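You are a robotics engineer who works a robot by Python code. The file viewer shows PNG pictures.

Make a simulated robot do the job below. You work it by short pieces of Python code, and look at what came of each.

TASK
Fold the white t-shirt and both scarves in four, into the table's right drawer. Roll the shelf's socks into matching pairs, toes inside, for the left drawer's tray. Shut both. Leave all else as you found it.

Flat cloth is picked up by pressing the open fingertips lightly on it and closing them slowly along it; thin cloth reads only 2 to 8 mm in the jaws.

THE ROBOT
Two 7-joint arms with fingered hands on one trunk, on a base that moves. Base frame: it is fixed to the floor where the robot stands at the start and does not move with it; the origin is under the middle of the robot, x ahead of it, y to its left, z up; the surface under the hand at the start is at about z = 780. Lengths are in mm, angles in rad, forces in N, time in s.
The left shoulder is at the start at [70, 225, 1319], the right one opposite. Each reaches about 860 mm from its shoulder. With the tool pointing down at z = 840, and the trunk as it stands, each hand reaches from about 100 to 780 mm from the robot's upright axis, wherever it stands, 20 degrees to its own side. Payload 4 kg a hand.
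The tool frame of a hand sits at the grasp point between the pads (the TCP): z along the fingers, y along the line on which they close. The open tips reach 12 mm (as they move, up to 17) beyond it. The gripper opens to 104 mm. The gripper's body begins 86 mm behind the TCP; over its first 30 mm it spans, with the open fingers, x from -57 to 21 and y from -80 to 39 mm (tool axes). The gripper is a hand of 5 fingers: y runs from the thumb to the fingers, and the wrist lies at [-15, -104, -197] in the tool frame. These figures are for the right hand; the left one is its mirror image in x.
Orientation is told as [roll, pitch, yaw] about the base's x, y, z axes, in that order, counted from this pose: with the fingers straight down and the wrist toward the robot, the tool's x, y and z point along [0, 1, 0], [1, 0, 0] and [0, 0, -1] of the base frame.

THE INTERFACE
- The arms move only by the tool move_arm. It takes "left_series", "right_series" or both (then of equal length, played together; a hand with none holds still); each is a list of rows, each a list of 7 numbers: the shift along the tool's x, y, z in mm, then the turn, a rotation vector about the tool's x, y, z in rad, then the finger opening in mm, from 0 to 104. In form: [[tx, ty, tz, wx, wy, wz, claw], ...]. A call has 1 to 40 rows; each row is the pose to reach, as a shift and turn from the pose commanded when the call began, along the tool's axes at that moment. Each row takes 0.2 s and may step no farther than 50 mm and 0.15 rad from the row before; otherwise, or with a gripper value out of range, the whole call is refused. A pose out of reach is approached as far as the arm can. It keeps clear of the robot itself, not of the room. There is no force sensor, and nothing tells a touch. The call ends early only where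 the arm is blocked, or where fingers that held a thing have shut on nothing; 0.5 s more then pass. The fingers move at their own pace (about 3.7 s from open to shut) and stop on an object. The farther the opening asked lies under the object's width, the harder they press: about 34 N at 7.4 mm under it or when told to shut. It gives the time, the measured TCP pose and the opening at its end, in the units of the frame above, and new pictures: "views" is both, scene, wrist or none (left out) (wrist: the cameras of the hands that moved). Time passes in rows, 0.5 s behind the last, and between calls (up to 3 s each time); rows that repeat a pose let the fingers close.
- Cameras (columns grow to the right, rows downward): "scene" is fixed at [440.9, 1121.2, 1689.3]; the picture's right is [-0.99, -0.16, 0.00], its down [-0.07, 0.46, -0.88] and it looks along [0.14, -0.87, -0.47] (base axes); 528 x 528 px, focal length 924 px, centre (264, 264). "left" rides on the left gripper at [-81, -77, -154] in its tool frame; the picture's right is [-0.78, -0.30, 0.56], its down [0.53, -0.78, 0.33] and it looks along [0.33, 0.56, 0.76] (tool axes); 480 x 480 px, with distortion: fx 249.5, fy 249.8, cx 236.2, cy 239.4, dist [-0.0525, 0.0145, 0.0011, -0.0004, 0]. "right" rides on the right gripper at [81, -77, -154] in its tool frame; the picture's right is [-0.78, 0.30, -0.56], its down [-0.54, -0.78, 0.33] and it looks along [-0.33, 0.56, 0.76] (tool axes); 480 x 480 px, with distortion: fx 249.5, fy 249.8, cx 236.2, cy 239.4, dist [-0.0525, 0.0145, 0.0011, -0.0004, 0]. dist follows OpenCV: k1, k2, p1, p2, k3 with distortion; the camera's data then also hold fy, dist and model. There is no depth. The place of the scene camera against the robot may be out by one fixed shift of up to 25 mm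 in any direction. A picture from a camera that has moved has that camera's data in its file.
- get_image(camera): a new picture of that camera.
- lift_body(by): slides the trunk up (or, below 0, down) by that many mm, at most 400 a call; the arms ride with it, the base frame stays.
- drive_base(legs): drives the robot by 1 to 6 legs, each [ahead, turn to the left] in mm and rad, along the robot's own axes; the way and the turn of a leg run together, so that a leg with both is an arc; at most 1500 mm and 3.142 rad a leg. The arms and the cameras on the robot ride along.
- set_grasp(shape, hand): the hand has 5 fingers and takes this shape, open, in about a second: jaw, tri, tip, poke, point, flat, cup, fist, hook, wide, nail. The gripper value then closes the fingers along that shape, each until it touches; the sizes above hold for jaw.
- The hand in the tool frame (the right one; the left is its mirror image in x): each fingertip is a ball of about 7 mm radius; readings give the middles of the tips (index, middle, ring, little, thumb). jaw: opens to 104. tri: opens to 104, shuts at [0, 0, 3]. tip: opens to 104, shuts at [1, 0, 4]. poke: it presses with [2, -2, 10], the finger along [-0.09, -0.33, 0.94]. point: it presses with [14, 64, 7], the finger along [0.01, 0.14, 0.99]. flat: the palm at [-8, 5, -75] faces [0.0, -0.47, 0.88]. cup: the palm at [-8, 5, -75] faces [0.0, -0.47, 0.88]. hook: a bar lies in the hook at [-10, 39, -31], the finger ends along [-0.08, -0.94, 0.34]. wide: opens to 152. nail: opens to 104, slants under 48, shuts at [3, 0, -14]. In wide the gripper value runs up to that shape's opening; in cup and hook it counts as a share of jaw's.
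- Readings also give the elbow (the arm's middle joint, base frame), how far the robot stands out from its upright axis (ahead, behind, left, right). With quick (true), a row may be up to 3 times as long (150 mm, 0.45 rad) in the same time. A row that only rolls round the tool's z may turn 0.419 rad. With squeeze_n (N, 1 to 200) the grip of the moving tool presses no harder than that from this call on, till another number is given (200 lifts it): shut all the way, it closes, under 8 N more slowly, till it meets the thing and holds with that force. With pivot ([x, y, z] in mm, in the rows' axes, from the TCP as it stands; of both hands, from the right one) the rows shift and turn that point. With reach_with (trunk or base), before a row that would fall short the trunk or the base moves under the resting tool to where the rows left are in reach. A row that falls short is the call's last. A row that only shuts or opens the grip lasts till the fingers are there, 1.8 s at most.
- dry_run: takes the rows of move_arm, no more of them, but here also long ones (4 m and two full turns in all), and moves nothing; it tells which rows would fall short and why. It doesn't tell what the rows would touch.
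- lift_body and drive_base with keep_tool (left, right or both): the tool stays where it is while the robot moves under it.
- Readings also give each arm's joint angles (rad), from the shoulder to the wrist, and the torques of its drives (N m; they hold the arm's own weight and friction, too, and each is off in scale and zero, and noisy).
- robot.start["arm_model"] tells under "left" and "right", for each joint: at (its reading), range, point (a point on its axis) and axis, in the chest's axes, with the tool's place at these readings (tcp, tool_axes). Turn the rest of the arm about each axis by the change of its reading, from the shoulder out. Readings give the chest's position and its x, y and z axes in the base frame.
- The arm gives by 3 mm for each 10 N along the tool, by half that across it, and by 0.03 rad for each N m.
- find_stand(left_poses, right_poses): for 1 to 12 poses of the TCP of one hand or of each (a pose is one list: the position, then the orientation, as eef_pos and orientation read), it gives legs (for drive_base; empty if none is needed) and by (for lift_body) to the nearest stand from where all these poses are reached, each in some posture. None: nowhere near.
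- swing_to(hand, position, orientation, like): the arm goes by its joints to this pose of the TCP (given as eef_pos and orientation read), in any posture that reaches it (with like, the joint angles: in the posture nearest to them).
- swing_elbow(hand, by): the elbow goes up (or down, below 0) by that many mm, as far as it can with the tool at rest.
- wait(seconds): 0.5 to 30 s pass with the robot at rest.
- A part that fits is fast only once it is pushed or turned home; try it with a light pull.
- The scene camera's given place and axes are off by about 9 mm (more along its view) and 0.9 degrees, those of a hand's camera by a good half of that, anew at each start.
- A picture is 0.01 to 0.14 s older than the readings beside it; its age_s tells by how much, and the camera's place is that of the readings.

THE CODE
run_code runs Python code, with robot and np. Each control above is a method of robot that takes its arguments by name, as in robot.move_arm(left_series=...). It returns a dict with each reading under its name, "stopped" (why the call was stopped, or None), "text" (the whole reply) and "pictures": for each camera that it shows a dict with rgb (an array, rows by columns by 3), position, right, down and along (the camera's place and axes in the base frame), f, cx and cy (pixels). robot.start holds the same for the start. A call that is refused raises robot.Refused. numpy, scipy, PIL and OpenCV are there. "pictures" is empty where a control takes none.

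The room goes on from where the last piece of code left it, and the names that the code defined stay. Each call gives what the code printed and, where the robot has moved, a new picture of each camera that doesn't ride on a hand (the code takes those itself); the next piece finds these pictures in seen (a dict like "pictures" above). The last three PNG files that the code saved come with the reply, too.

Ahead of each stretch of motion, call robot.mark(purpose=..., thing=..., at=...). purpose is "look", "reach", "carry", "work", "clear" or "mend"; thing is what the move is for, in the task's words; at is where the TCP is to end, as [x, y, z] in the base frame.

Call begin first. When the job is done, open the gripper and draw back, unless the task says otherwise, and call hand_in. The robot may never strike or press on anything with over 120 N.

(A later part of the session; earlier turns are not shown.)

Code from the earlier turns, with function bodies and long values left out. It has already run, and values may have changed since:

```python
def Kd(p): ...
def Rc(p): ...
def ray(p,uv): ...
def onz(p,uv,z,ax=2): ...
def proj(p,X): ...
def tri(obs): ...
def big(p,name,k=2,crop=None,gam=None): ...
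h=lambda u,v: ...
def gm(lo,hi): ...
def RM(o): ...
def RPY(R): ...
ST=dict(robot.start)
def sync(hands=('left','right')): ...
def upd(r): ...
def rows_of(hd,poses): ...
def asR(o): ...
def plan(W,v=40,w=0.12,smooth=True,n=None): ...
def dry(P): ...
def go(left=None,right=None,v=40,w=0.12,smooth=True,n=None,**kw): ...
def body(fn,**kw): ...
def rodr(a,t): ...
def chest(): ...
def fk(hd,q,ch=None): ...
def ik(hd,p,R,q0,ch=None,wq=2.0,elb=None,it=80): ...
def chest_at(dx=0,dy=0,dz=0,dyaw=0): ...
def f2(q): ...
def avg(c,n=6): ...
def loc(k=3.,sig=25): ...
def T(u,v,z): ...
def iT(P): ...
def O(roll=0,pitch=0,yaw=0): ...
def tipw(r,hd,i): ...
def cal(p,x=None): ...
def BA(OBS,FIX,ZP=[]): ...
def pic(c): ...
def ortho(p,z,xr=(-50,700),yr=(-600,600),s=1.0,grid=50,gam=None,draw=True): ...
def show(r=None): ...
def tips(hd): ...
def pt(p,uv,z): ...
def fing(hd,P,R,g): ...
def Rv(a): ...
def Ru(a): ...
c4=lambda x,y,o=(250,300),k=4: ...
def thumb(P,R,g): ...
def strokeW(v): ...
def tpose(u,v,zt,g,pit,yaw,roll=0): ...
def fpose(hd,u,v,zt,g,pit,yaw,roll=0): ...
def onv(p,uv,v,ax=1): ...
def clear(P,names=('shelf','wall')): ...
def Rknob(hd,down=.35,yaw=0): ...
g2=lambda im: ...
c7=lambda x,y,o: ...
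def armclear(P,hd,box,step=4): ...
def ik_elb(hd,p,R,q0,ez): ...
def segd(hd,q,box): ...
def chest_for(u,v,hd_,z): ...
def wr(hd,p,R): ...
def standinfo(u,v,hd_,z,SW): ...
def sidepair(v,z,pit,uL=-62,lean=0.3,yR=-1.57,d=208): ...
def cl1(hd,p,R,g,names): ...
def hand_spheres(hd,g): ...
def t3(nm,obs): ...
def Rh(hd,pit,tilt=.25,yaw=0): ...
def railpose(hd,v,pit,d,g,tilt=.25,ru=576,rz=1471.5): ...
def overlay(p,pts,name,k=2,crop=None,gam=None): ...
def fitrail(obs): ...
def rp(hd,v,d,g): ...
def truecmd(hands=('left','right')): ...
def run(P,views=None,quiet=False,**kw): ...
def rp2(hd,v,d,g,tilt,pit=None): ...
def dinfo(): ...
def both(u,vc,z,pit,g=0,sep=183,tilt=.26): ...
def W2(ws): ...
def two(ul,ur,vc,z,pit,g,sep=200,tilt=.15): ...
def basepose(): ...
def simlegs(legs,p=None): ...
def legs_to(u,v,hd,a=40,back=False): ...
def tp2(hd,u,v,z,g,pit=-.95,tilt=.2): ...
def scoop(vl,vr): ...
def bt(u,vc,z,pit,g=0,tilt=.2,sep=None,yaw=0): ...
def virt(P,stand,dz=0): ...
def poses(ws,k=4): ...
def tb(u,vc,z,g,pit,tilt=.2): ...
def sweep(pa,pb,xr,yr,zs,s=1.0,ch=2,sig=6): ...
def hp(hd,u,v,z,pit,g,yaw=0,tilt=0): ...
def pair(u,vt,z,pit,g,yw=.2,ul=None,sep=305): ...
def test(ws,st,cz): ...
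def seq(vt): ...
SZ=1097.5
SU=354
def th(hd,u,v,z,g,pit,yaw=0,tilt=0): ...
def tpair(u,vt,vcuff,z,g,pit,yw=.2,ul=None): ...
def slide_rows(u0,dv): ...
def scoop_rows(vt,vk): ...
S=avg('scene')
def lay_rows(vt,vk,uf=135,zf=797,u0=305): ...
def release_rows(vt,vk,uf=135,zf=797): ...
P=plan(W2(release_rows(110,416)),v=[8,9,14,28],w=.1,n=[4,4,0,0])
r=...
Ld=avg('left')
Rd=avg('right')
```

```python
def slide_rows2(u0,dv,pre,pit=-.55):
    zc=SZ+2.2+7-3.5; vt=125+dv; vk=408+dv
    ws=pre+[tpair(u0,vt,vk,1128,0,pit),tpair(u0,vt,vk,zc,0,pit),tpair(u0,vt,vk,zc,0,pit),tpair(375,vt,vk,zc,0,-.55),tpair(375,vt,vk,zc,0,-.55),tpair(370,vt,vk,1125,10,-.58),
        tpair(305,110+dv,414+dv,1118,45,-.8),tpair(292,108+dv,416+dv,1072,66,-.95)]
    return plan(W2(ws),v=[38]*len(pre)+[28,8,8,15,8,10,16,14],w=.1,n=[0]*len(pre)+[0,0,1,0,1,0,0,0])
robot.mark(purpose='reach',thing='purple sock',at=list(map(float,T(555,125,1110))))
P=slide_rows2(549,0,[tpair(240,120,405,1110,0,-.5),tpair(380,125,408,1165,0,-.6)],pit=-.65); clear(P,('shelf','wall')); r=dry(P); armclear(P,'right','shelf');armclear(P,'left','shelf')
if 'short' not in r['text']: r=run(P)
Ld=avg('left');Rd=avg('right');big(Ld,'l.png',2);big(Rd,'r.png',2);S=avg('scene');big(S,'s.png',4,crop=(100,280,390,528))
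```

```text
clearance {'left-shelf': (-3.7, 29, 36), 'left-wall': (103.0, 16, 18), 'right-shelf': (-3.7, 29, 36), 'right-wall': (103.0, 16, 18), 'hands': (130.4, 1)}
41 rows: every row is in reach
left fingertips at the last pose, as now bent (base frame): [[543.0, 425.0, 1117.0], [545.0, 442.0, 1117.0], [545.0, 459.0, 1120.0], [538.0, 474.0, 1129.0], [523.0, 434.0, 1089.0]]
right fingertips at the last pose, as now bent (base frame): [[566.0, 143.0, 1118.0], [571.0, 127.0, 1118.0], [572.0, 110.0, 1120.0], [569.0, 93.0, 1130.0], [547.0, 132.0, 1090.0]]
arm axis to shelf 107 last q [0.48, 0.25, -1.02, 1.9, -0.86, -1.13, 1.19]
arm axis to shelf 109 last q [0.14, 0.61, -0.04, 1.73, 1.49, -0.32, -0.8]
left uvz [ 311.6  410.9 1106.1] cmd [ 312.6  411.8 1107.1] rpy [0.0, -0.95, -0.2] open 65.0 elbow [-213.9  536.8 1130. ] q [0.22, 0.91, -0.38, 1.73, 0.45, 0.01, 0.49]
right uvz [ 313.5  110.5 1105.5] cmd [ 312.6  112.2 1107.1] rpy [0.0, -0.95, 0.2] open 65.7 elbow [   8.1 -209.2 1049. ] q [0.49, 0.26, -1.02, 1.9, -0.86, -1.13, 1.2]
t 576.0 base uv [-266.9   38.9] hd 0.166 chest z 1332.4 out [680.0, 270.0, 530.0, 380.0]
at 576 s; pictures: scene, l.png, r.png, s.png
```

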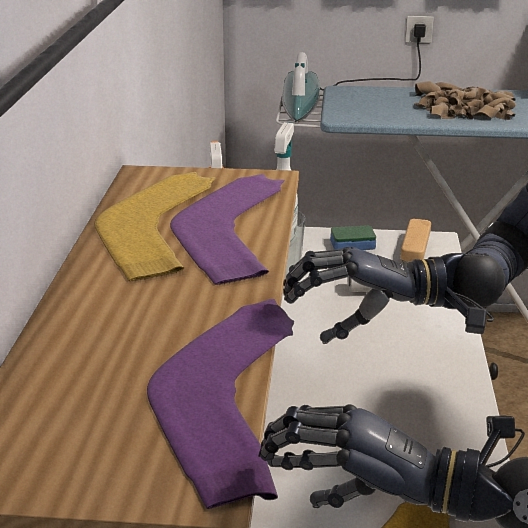

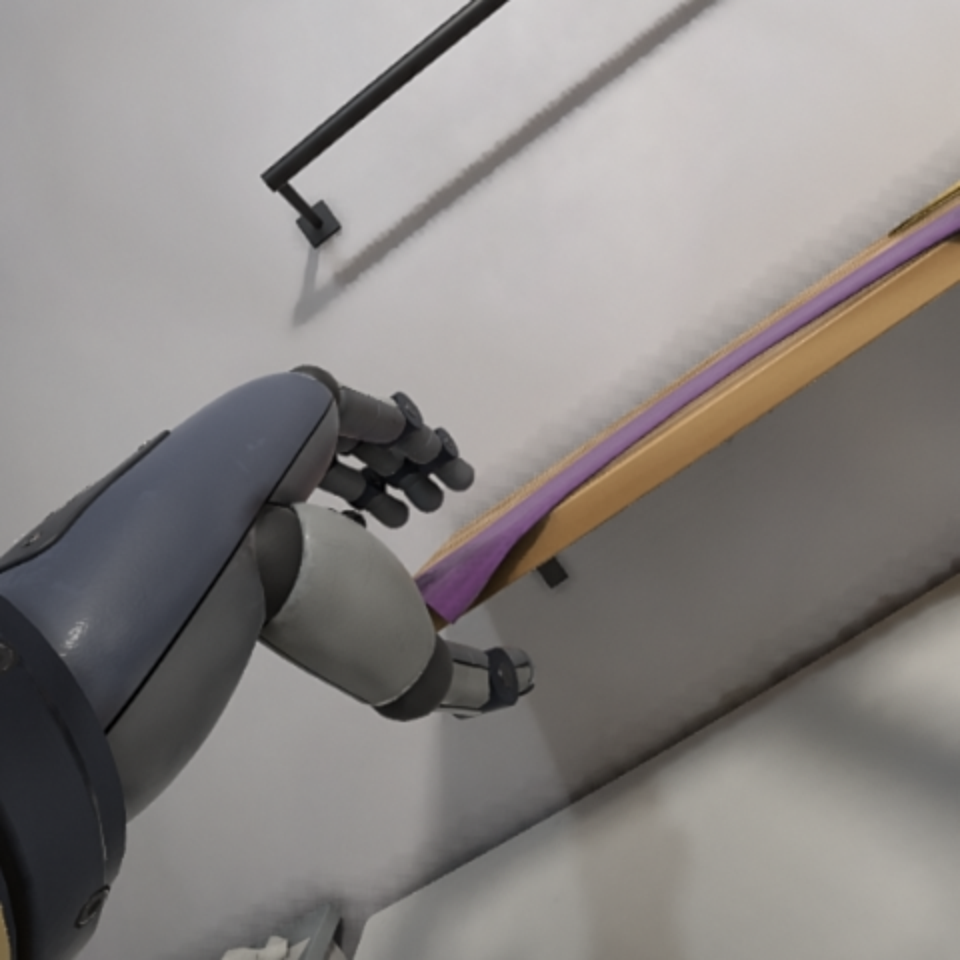

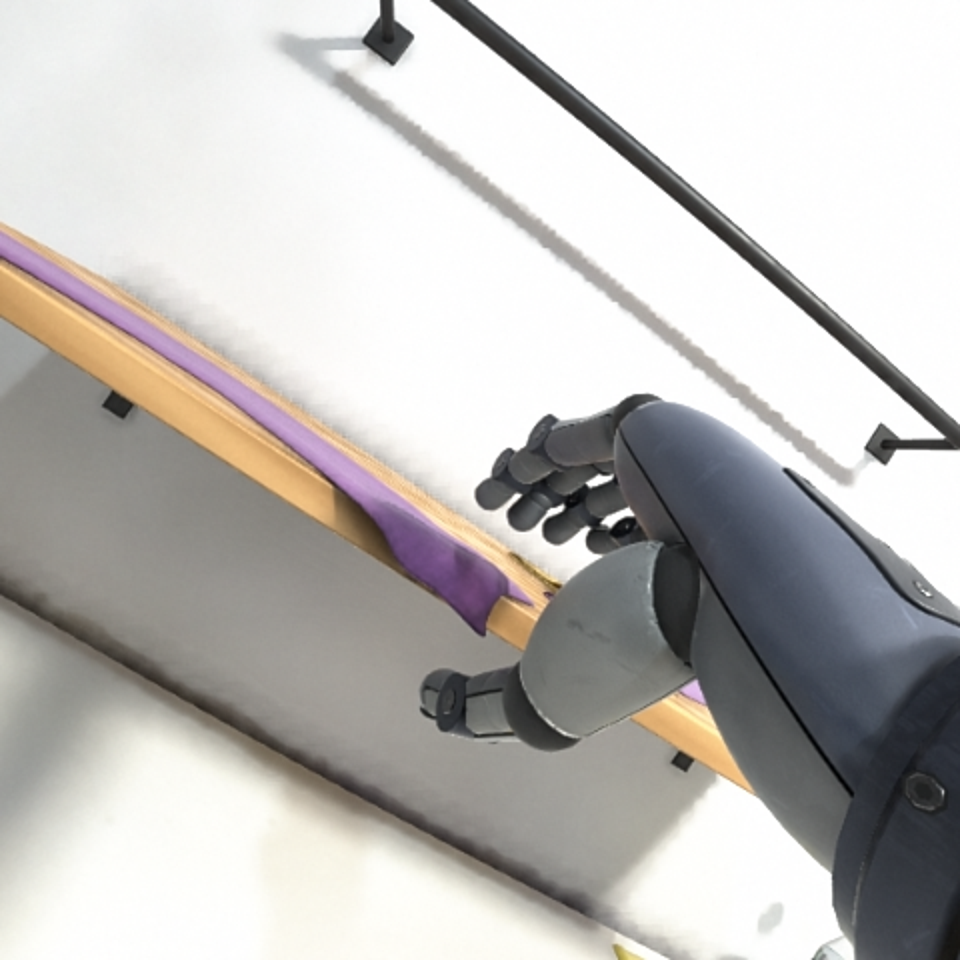

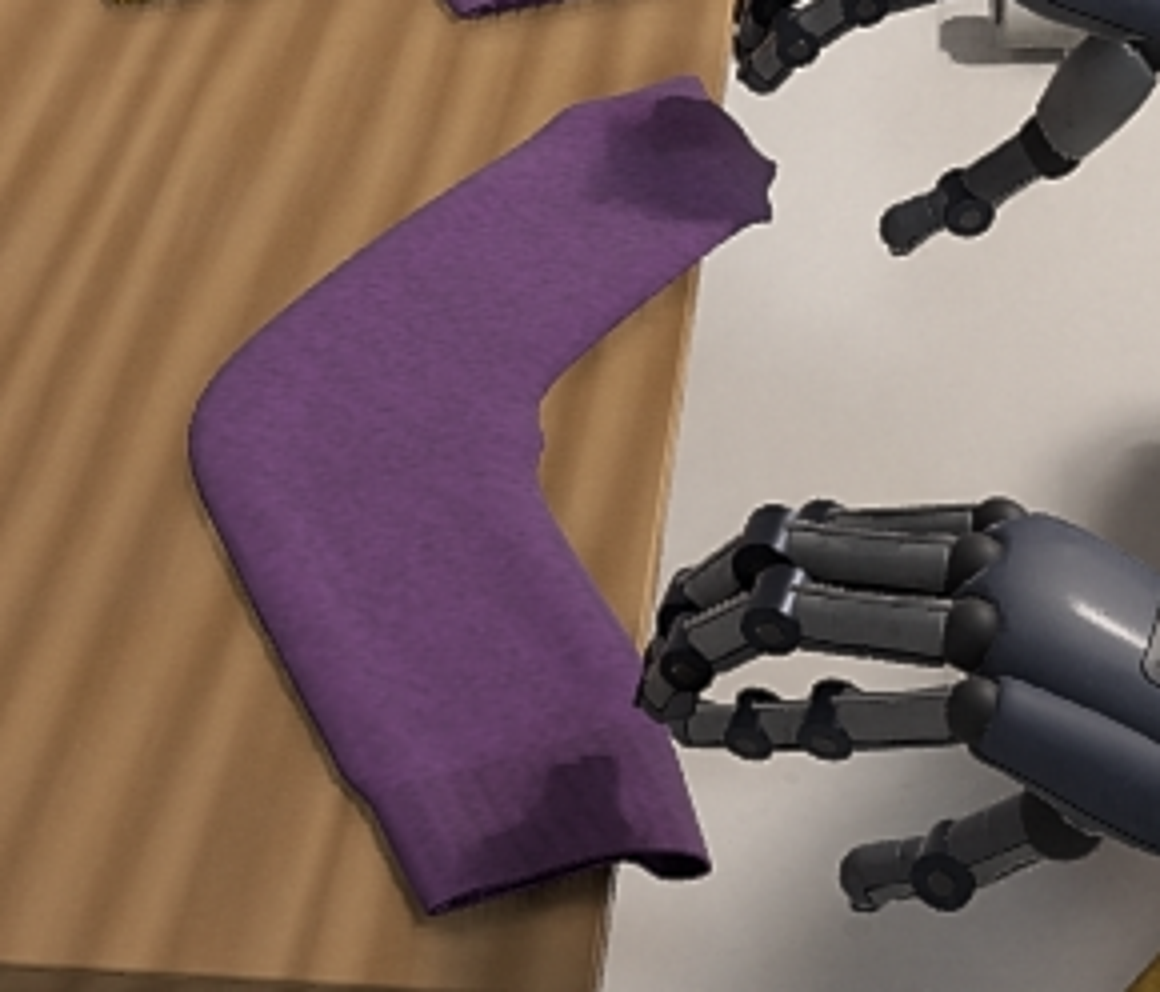

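```python
P=scoop_rows(110,416); r=dry(P)
if 'short' not in r['text']: r=run(P,quiet=True)
print(ST['left_opening'],ST['right_opening'])
Ld=avg('left');Rd=avg('right');big(Ld,'l.png',3,crop=(160,200,320,340));big(Rd,'r.png',3,crop=(160,200,320,340))
def rpair(uc,vc_,z,g,pit,yaw,yw=.2,sep=306):
    d=np.array([-np.sin(yaw),np.cos(yaw)])*sep/2
    return {'left':th('left',uc+d[0],vc_+d[1],z,g,pit,yaw-yw),'right':th('right',uc-d[0],vc_-d[1],z,g,pit,yaw+yw)}
if min(ST['left_opening'],ST['right_opening'])>1.0:
    robot.mark(purpose='carry',thing='purple sock',at=list(map(float,T(140,-325,805))))
    P=plan(W2([tpair(315,110,416,1140,0,-.8),rpair(245,240,1140,0,-.65,.05),rpair(225,70,1100,0,-.6,.18)]),v=[14,20,25],w=.1); clear(P,('shelf',)); r=dry(P)
    if 'short' not in r['text']:
        r=run(P,quiet=True)
        if not r.get('early'): r=body('drive_base',legs=[[0,-.34]])
```

```text
22 rows: every row is in reach
left fingertips at the last pose, as now bent (base frame): [[593.0, 430.0, 1142.0], [595.0, 447.0, 1142.0], [596.0, 464.0, 1145.0], [586.0, 480.0, 1150.0], [546.0, 442.0, 1077.0]]
right fingertips at the last pose, as now bent (base frame): [[616.0, 148.0, 1142.0], [620.0, 132.0, 1142.0], [623.0, 115.0, 1146.0], [617.0, 98.0, 1152.0], [572.0, 128.0, 1078.0]]
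3.0 0.6
at 584 s; pictures: scene, l.png, r.png
```

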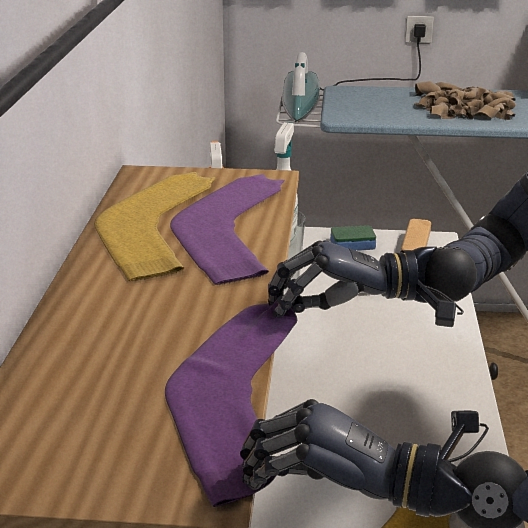

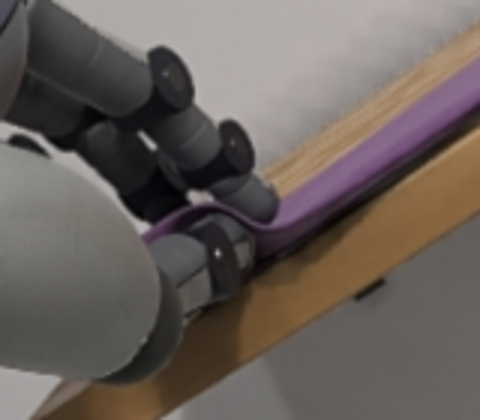

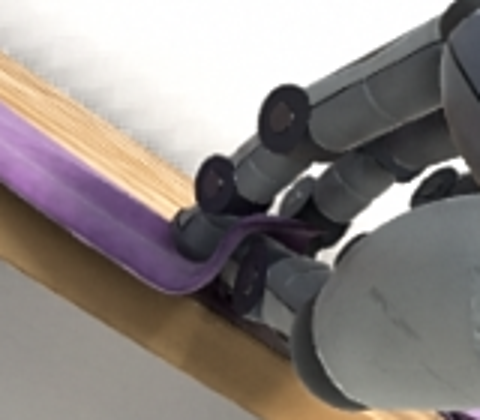

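```python
robot.mark(purpose='carry',thing='purple sock',at=list(map(float,T(140,-325,805))))
P=plan(W2([tpair(315,110,416,1140,0,-.8),rpair(245,240,1140,0,-.65,.05),rpair(225,70,1100,0,-.6,.18)]),v=[14,20,25],w=.1); clear(P,('shelf',)); r=dry(P)
if 'short' not in r['text']:
    r=run(P,quiet=True)
    if not r.get('early'):
        r=body('drive_base',legs=[[0,-.34]])
        ws=lay_rows(-325,-19)[2:]
        P=plan(W2(ws),v=[25,22,14,16,10],w=.1); clear(P,('shelf','table')); r=dry(P); a=min(armclear(P,'right','table'),armclear(P,'left','table'))
        if 'short' not in r['text'] and a>70: r=run(P)
S=avg('scene');big(S,'s.png',4,crop=(290,250,528,500))
```

```text
clearance {'left-shelf': (16.8, 1, 36), 'right-shelf': (17.4, 1, 36), 'hands': (157.2, 15)}
15 rows: every row is in reach
left fingertips at the last pose, as now bent (base frame): [[443.0, 225.0, 1106.0], [443.0, 245.0, 1108.0], [437.0, 262.0, 1107.0], [430.0, 276.0, 1118.0], [434.0, 235.0, 1106.0]]
right fingertips at the last pose, as now bent (base frame): [[513.0, -46.0, 1107.0], [528.0, -67.0, 1109.0], [527.0, -85.0, 1107.0], [529.0, -101.0, 1119.0], [517.0, -60.0, 1109.0]]
left uvz [ 233.4   51.1 1105.9] cmd [ 233.4   51.1 1105.9] rpy [0.0, -0.6, -0.37] open 3.0 elbow [ -52.6  416.2 1066. ] q [0.22, 0.62, -0.62, 2.41, -0.14, -1.16, 0.81]
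right uvz [ 186.4 -249.5 1105.7] cmd [ 186.4 -249.5 1105.7] rpy [0.0, -0.6, 0.04] open 0.0 elbow [-217.8 -462.8 1142. ] q [0.25, 0.95, -0.59, 2.41, 0.0, -1.0, 0.97]
t 590.5 base uv [-273.2   41.6] hd -0.169 chest z 1333.5 out [530.0, 270.0, 460.0, 590.0]
clearance {'left-shelf': (52.7, 9, 35), 'left-table': (8.1, 27, 36), 'right-shelf': (52.2, 8, 32), 'right-table': (8.1, 27, 36), 'hands': (156.8, 2)}
27 rows: every row is in reach
left fingertips at the last pose, as now bent (base frame): [[397.0, -18.0, 808.0], [400.0, 1.0, 810.0], [397.0, 19.0, 808.0], [392.0, 34.0, 819.0], [390.0, -7.0, 807.0]]
right fingertips at the last pose, as now bent (base frame): [[412.0, -308.0, 805.0], [432.0, -318.0, 810.0], [422.0, -338.0, 807.0], [420.0, -354.0, 817.0], [420.0, -320.0, 814.0]]
arm axis to table 129 last q [-0.23, 0.6, -0.3, 1.49, -0.06, 0.25, 0.52]
arm axis to table 129 last q [-0.07, 0.26, -1.0, 1.53, -1.4, -0.92, 1.79]
left uvz [138.1 -18.9 806.7] cmd [138.8 -19.8 804.5] rpy [0.0, -0.7, -0.2] open 3.0 elbow [-167.1  320.6 1008. ] q [-0.09, 0.26, -1.01, 1.51, -1.47, -0.94, 1.84]
right uvz [ 139.  -323.3  806.6] cmd [ 138.8 -324.2  804.5] rpy [-0.0, -0.7, 0.2] open 0.0 elbow [-322.3 -360.6 1059. ] q [-0.27, 0.59, -0.29, 1.48, 0.0, 0.3, 0.45]
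t 597.2 base uv [-273.2   41.6] hd -0.170 chest z 1333.2 out [500.0, 270.0, 350.0, 500.0]
at 597 s; pictures: scene, s.png
```

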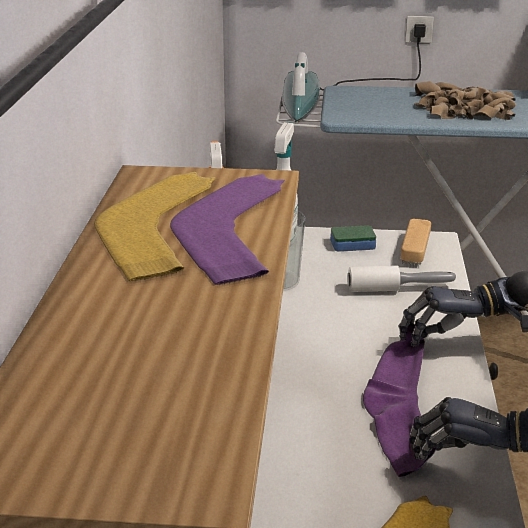

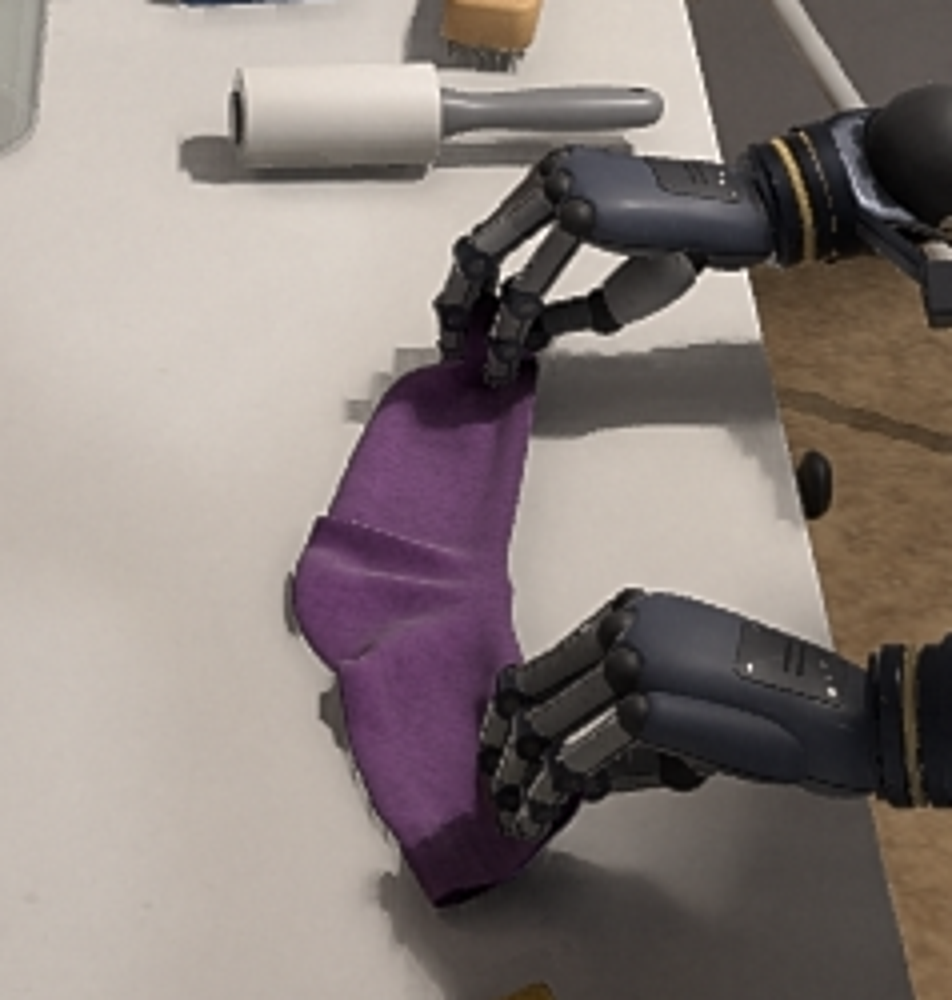

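```python
robot.mark(purpose='mend',thing='purple sock',at=list(map(float,T(130,-305,805))))
ws=[tpair(125,-307,-23,797,0,-.7)]+release_rows(-307,-23,uf=125)
P=plan(W2(ws),v=[6,8,9,14,28],w=.1,n=[0,4,4,0,0]); clear(P,('shelf','table')); r=dry(P)
if 'short' not in r['text']: r=run(P)
Ld=avg('left');Rd=avg('right');S=avg('scene');big(S,'s.png',4,crop=(290,250,528,500))
ortho(Ld,783,xr=(40,340),yr=(-430,100),s=1.8).save('ol.png');ortho(Rd,783,xr=(40,340),yr=(-430,100),s=1.8).save('or.png')
```

```text
clearance {'left-shelf': (188.8, 18, 35), 'left-table': (1.6, 10, 36), 'right-shelf': (188.8, 18, 35), 'right-table': (1.6, 10, 36), 'hands': (107.8, 18)}
18 rows: every row is in reach
left fingertips at the last pose, as now bent (base frame): [[410.0, -32.0, 940.0], [413.0, -12.0, 942.0], [409.0, 6.0, 942.0], [408.0, 20.0, 954.0], [402.0, -21.0, 942.0]]
right fingertips at the last pose, as now bent (base frame): [[419.0, -280.0, 940.0], [442.0, -290.0, 939.0], [432.0, -312.0, 941.0], [434.0, -327.0, 953.0], [432.0, -292.0, 947.0]]
left uvz [150.3 -32.7 940.3] cmd [150.3 -34.1 939.2] rpy [0.0, -0.36, -0.21] open 19.6 elbow [-155.8  298.7 1004. ] q [-0.06, 0.19, -0.83, 2.08, -0.64, -1.2, 0.87]
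right uvz [ 150.5 -297.7  940.4] cmd [ 150.3 -298.9  939.2] rpy [-0.01, -0.35, 0.2] open 20.3 elbow [-279.7 -459.1 1140. ] q [-0.07, 0.98, -0.47, 2.09, 0.27, -0.57, 0.61]
t 602.6 base uv [-273.2   41.6] hd -0.170 chest z 1333.4 out [520.0, 270.0, 320.0, 600.0]
at 603 s; pictures: scene, s.png, ol.png, or.png
```

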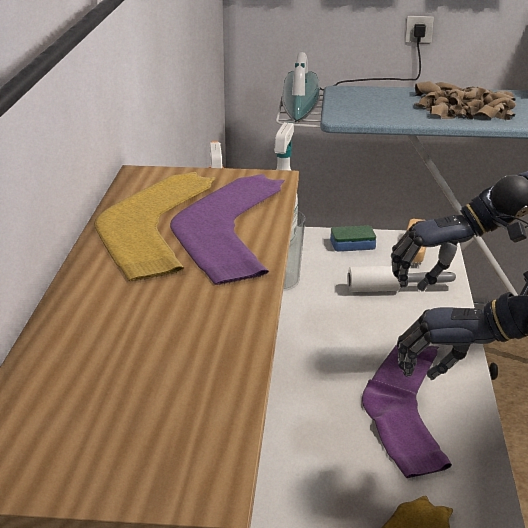

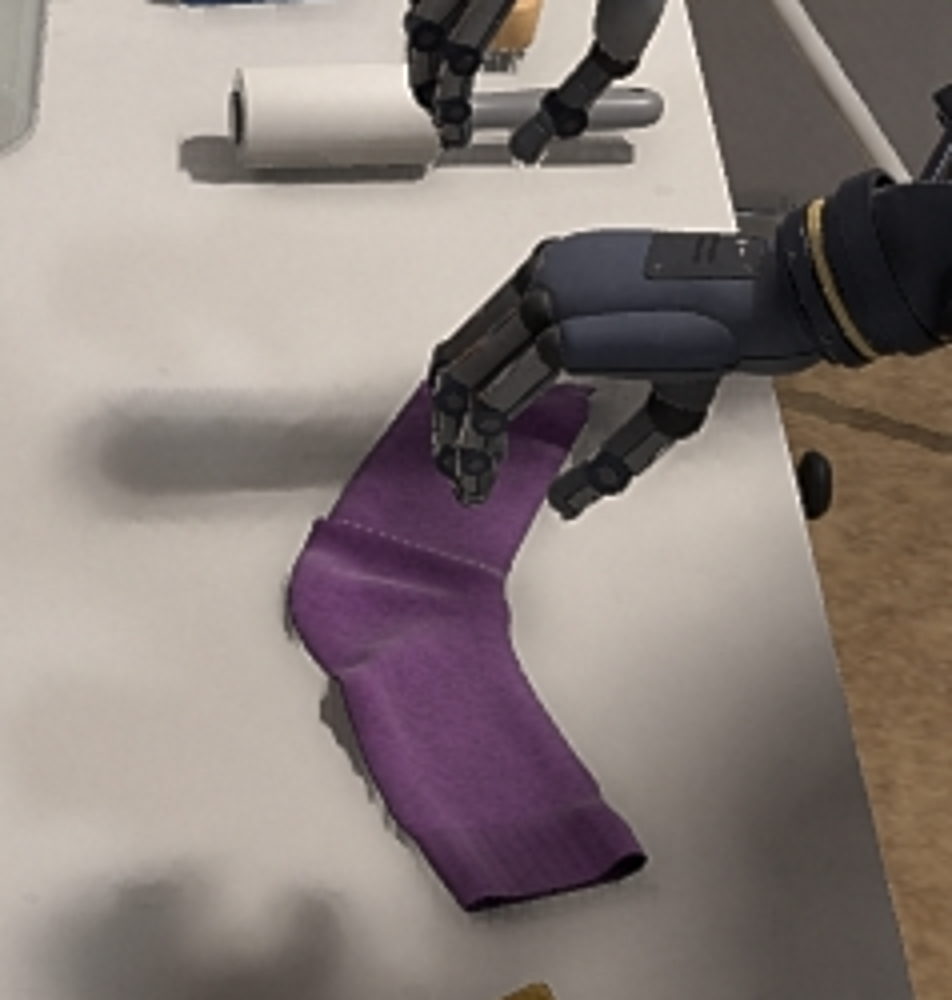

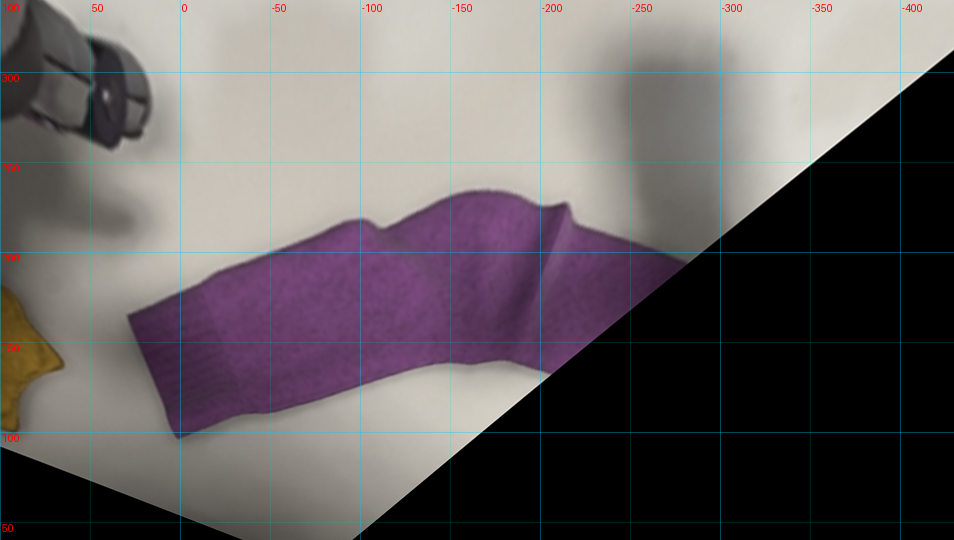

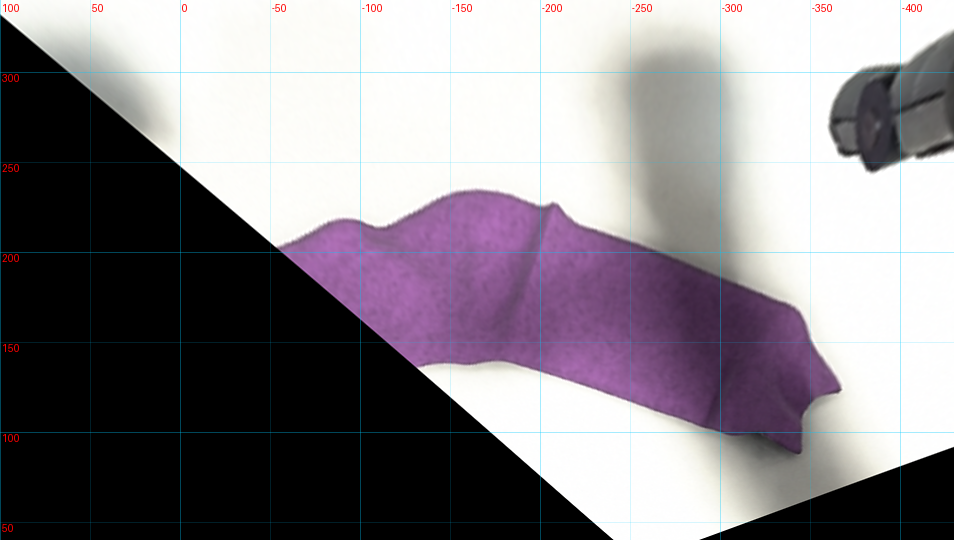

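```python
robot.mark(purpose='reach',thing='purple sock',at=list(map(float,T(435,-310,1110))))
P=slide_rows2(433,-433,[tpair(240,-305,-28,1110,0,-.5),tpair(360,-308,-25,1160,0,-.55)]); clear(P,('shelf','wall')); r=dry(P); a=min(armclear(P,'right','shelf'),armclear(P,'left','shelf'))
if 'short' not in r['text'] and a>70: r=run(P)
Ld=avg('left');Rd=avg('right');big(Ld,'l.png',2);big(Rd,'r.png',2);S=avg('scene');big(S,'s.png',5,crop=(170,140,390,330))
```

```text
clearance {'left-shelf': (-3.6, 21, 36), 'left-wall': (216.9, 16, 20), 'right-shelf': (-3.6, 21, 36), 'right-wall': (216.9, 16, 20), 'hands': (110.6, 1)}
30 rows: every row is in reach
left fingertips at the last pose, as now bent (base frame): [[575.0, -4.0, 1120.0], [578.0, 12.0, 1121.0], [577.0, 30.0, 1123.0], [571.0, 46.0, 1133.0], [555.0, 4.0, 1093.0]]
right fingertips at the last pose, as now bent (base frame): [[598.0, -285.0, 1120.0], [603.0, -301.0, 1120.0], [605.0, -318.0, 1123.0], [600.0, -334.0, 1132.0], [579.0, -296.0, 1092.0]]
arm axis to shelf 167 last q [0.3, 0.75, -0.33, 1.87, 0.55, -0.33, 0.25]
arm axis to shelf 167 last q [0.22, 0.14, -0.59, 2.05, -0.69, -0.89, 0.8]
left uvz [ 311.4  -20.2 1109.7] cmd [ 312.6  -21.2 1107.1] rpy [0.01, -0.96, -0.21] open 66.7 elbow [ -18.6  335.4 1044. ] q [0.36, 0.38, -0.87, 2.01, -0.82, -1.01, 1.19]
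right uvz [ 313.  -318.3 1109.1] cmd [ 312.6 -320.8 1107.1] rpy [0.0, -0.94, 0.2] open 64.8 elbow [-195.2 -416.4 1091. ] q [0.25, 0.72, -0.33, 1.84, 0.48, -0.22, 0.27]
t 609.8 base uv [-273.2   41.6] hd -0.170 chest z 1333.3 out [680.0, 270.0, 380.0, 540.0]
at 610 s; pictures: scene, l.png, r.png, s.png
```

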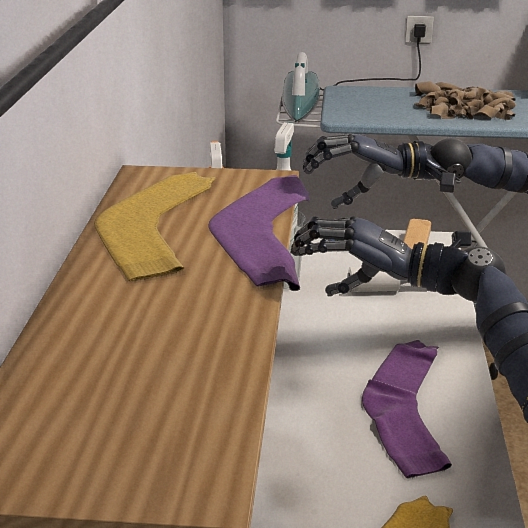

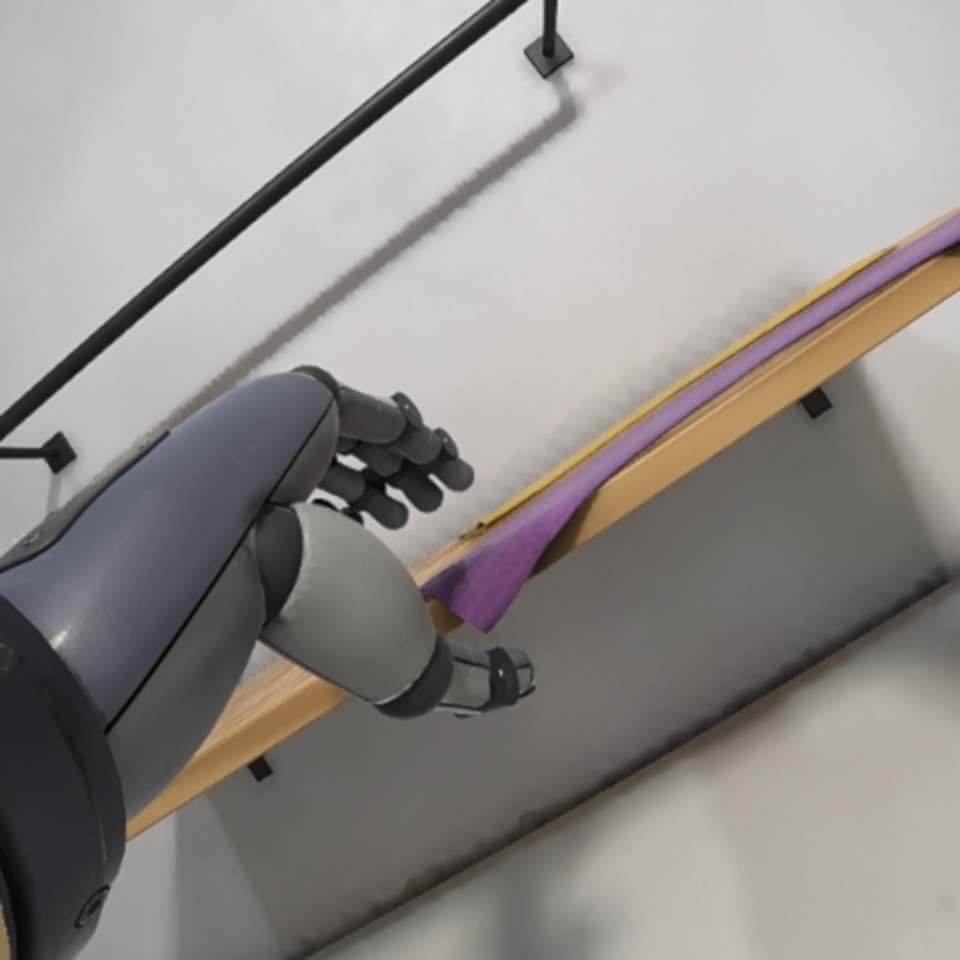

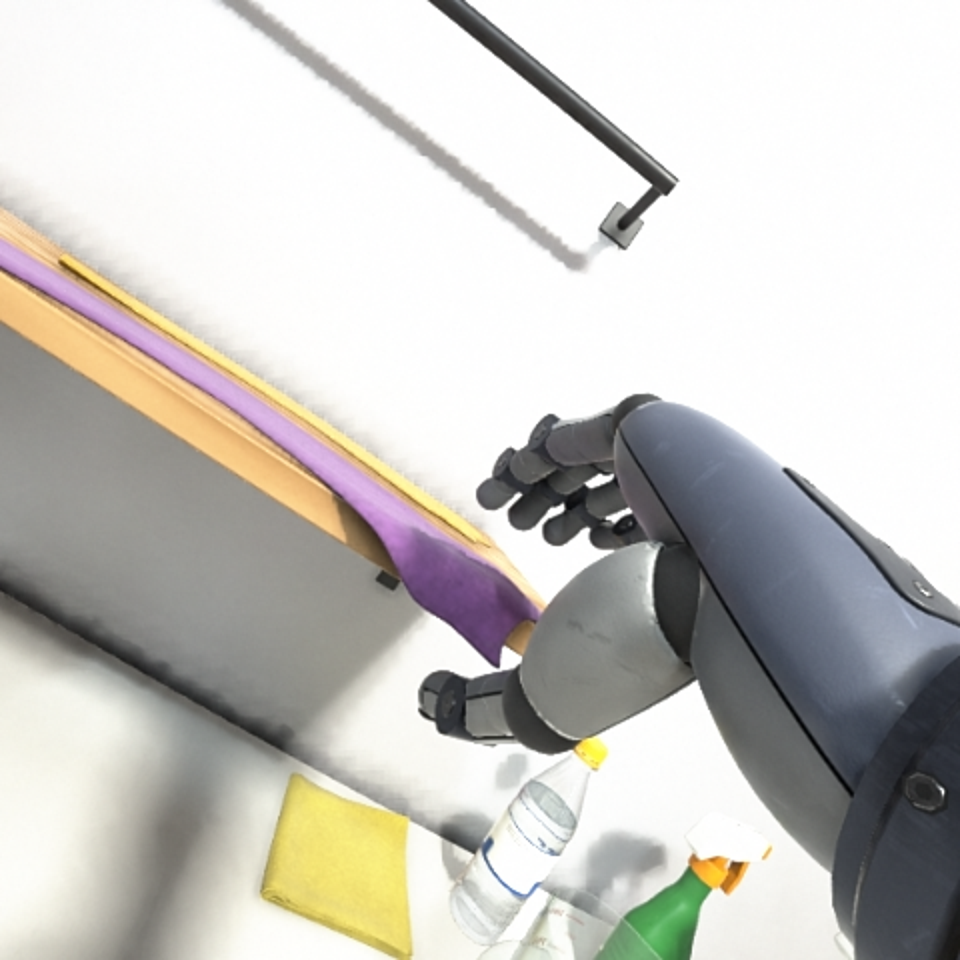

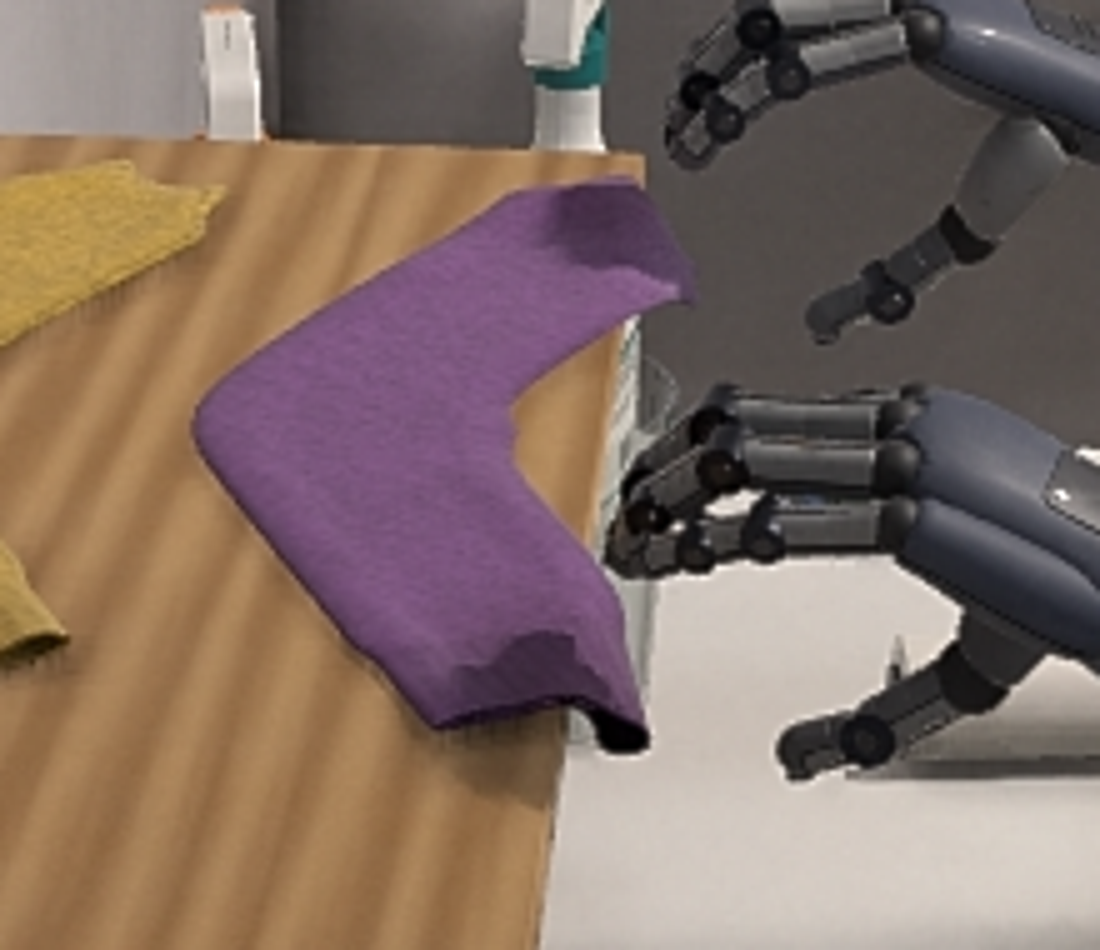

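```python
show()
pl,pr,ps=avg('left'),avg('right'),avg('scene')
big(pl,'l.png',2);big(pr,'r.png',2);big(ps,'s.png',2)
```

```text
left uvz [ 311.4  -20.2 1109.7] cmd [ 312.6  -21.2 1107.1] rpy [0.01, -0.96, -0.21] open 66.7 elbow [ -18.6  335.4 1044. ] q [0.36, 0.38, -0.87, 2.01, -0.82, -1.01, 1.19]
right uvz [ 313.  -318.3 1109.1] cmd [ 312.6 -320.8 1107.1] rpy [0.0, -0.94, 0.2] open 64.8 elbow [-195.2 -416.4 1091. ] q [0.25, 0.72, -0.33, 1.84, 0.48, -0.22, 0.27]
t 609.8 base uv [-273.2   41.6] hd -0.170 chest z 1333.3 out [680.0, 270.0, 380.0, 540.0]
at 610 s; pictures: l.png, r.png, s.png
```

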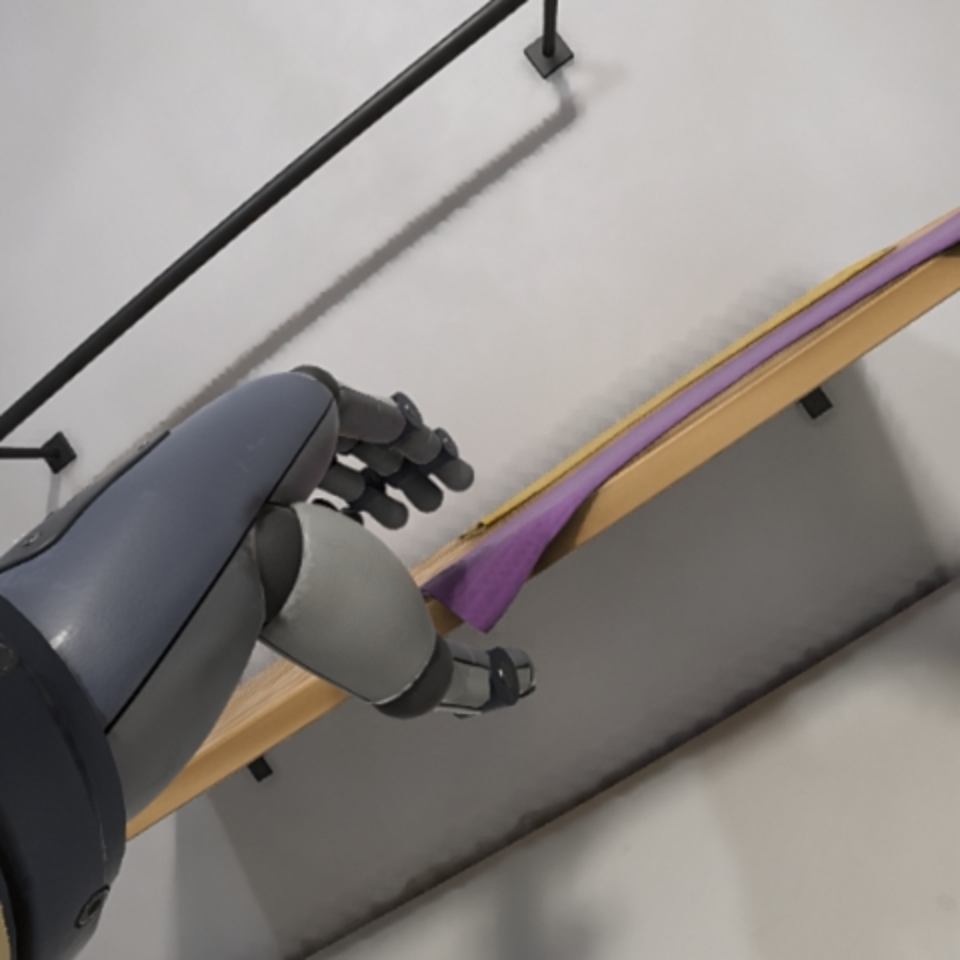

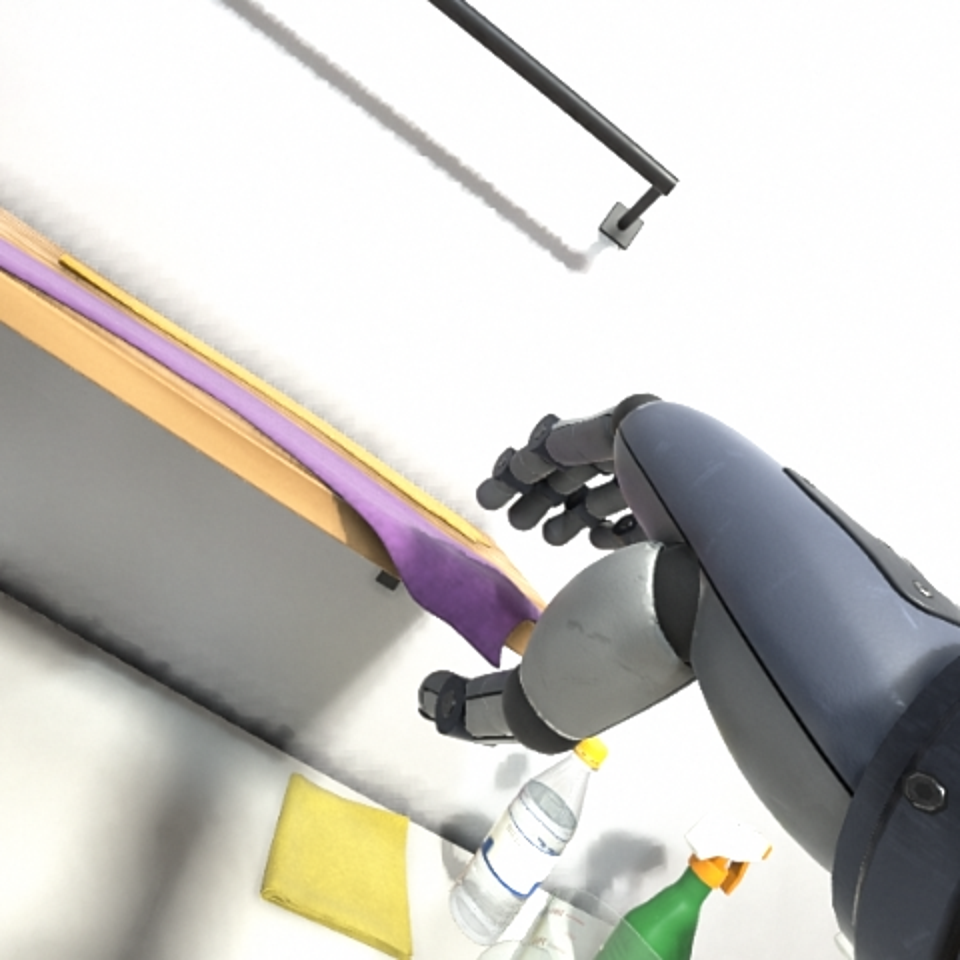

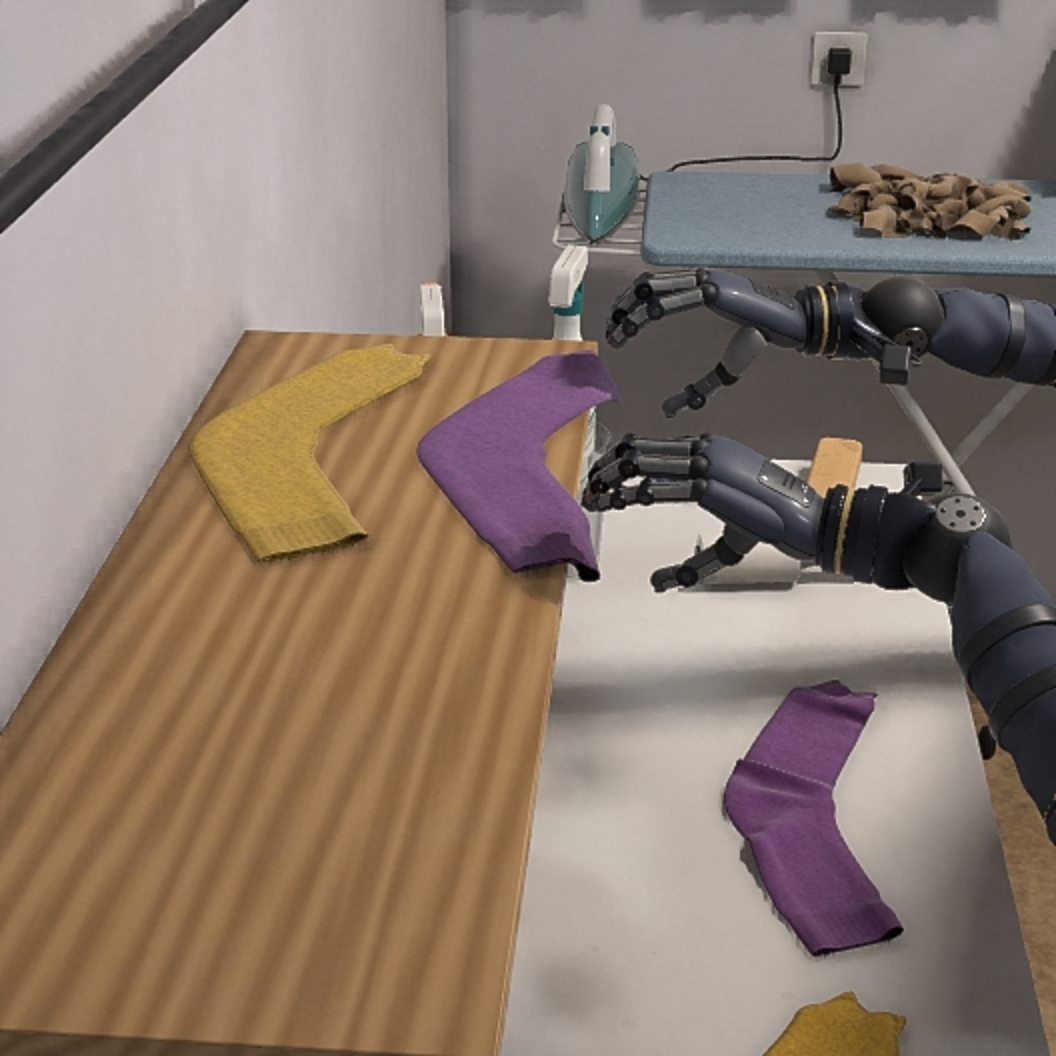

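```python
t3('cuff',[(pl,(487,632)),(ps,(598,577))])
t3('toe',[(pr,(499,667)),(ps,(620,399))])
print(tips('left') if True else 0)
for hd in('left','right'):
    print(hd,[iT(x).round() for x in tips(hd)])
big(ps,'s.png',6,crop=(200,160,340,310))
print(pt(ps,h(596,352),SZ+2),pt(ps,h(418,450),SZ+2),pt(ps,h(515,570),SZ+2),pt(ps,h(545,445),SZ+2))
```

```text
cuff [ 333.4   -7.8 1078. ] [0.7, 0.7]
toe [ 334.5 -352.6 1073.7] [7.5, 7.5]
[[ 336.1  -31.7 1139.9]
 [ 340.3  -15.6 1141. ]
 [ 340.3    2.9 1142.5]
 [ 333.3   18.4 1149.3]
 [ 290.4  -15.9 1074.3]]
left [array([  82.,  -38., 1140.]), array([  88.,  -22., 1141.]), array([  89.,   -4., 1142.]), array([  84.,   12., 1149.]), array([  38.,  -19., 1074.])]
right [array([  64., -313., 1139.]), array([  66., -331., 1139.]), array([  65., -347., 1142.]), array([  58., -363., 1153.]), array([  16., -325., 1074.])]
[ 356.6 -375.5 1099.5] [ 482.7 -161.7 1099.5] [ 388.9   24.8 1099.5] [ 385.1 -179.3 1099.5]
at 610 s; pictures: s.png
```

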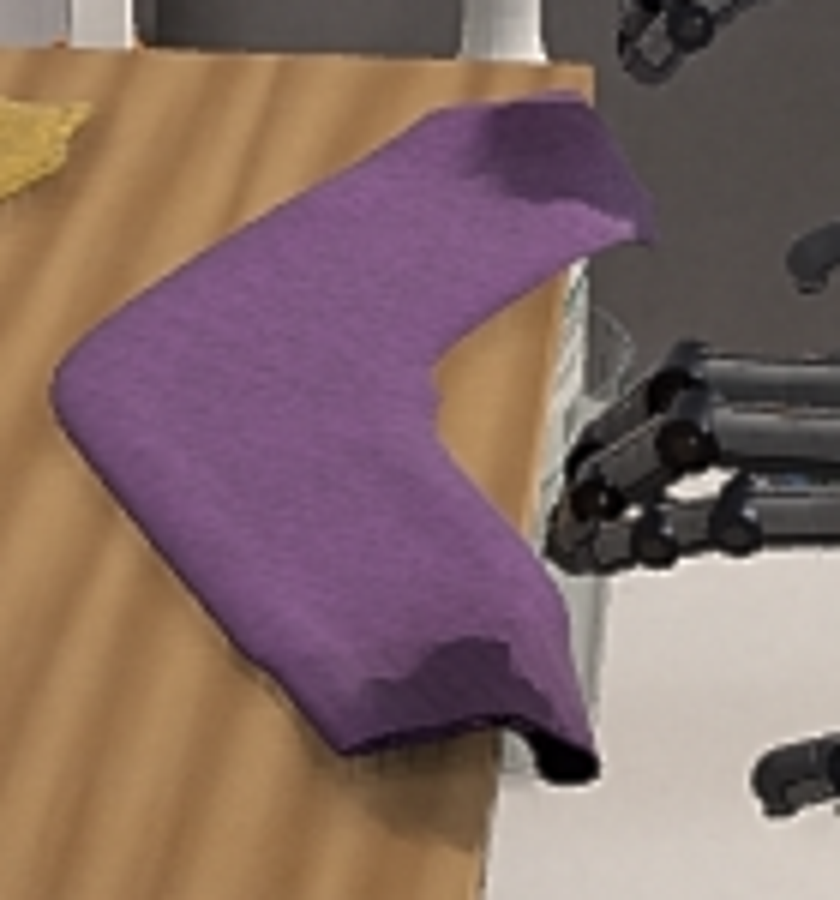

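```python
def scoop_rows(vt,vk,zl=1061):
    ws=[tpair(318,vt,vk,zl+1,66,-.95),tpair(SU-9,vt,vk,zl,66,-.95),tpair(SU-9,vt,vk,1088,40,-.95),tpair(SU-7,vt,vk,1103,16,-.95),tpair(SU-6,vt,vk,1105,0,-.95),tpair(SU-6,vt,vk,1105,0,-.95)]
    return plan(W2(ws),v=[12,10,7,5,5,5],n=[0,0,5,5,4,2])
P=scoop_rows(-327,-21,1058)
r=dry(P)
if 'short' not in r['text']:
    robot.mark(purpose='reach',thing='purple sock',at=list(P['right'][-1][0]))
    r=run(P,squeeze_n=25)
    pl,pr=avg('left',2),avg('right',2)
    big(pl,'l.png',2);big(pr,'r.png',2)
```

```text
22 rows: every row is in reach
left fingertips at the last pose, as now bent (base frame): [[626.0, -4.0, 1146.0], [628.0, 13.0, 1146.0], [627.0, 31.0, 1148.0], [619.0, 46.0, 1155.0], [579.0, 8.0, 1081.0]]
right fingertips at the last pose, as now bent (base frame): [[648.0, -284.0, 1145.0], [653.0, -302.0, 1145.0], [655.0, -318.0, 1147.0], [650.0, -335.0, 1157.0], [604.0, -303.0, 1080.0]]
left uvz [ 349.   -20.9 1116.1] cmd [ 349.8  -21.4 1113.3] rpy [0.0, -0.95, -0.21] open 4.0 elbow [   4.   329.6 1056. ] q [0.45, 0.37, -0.84, 1.92, -0.76, -0.96, 1.2]
right uvz [ 350.3 -324.3 1114.9] cmd [ 349.8 -326.6 1113.3] rpy [0.0, -0.95, 0.2] open 3.8 elbow [-160.5 -422.  1106. ] q [0.4, 0.72, -0.45, 1.71, 0.52, -0.17, 0.28]
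t 620.5 base uv [-273.2   41.6] hd -0.170 chest z 1333.8 out [700.0, 270.0, 380.0, 540.0]
at 621 s; pictures: scene, l.png, r.png
```

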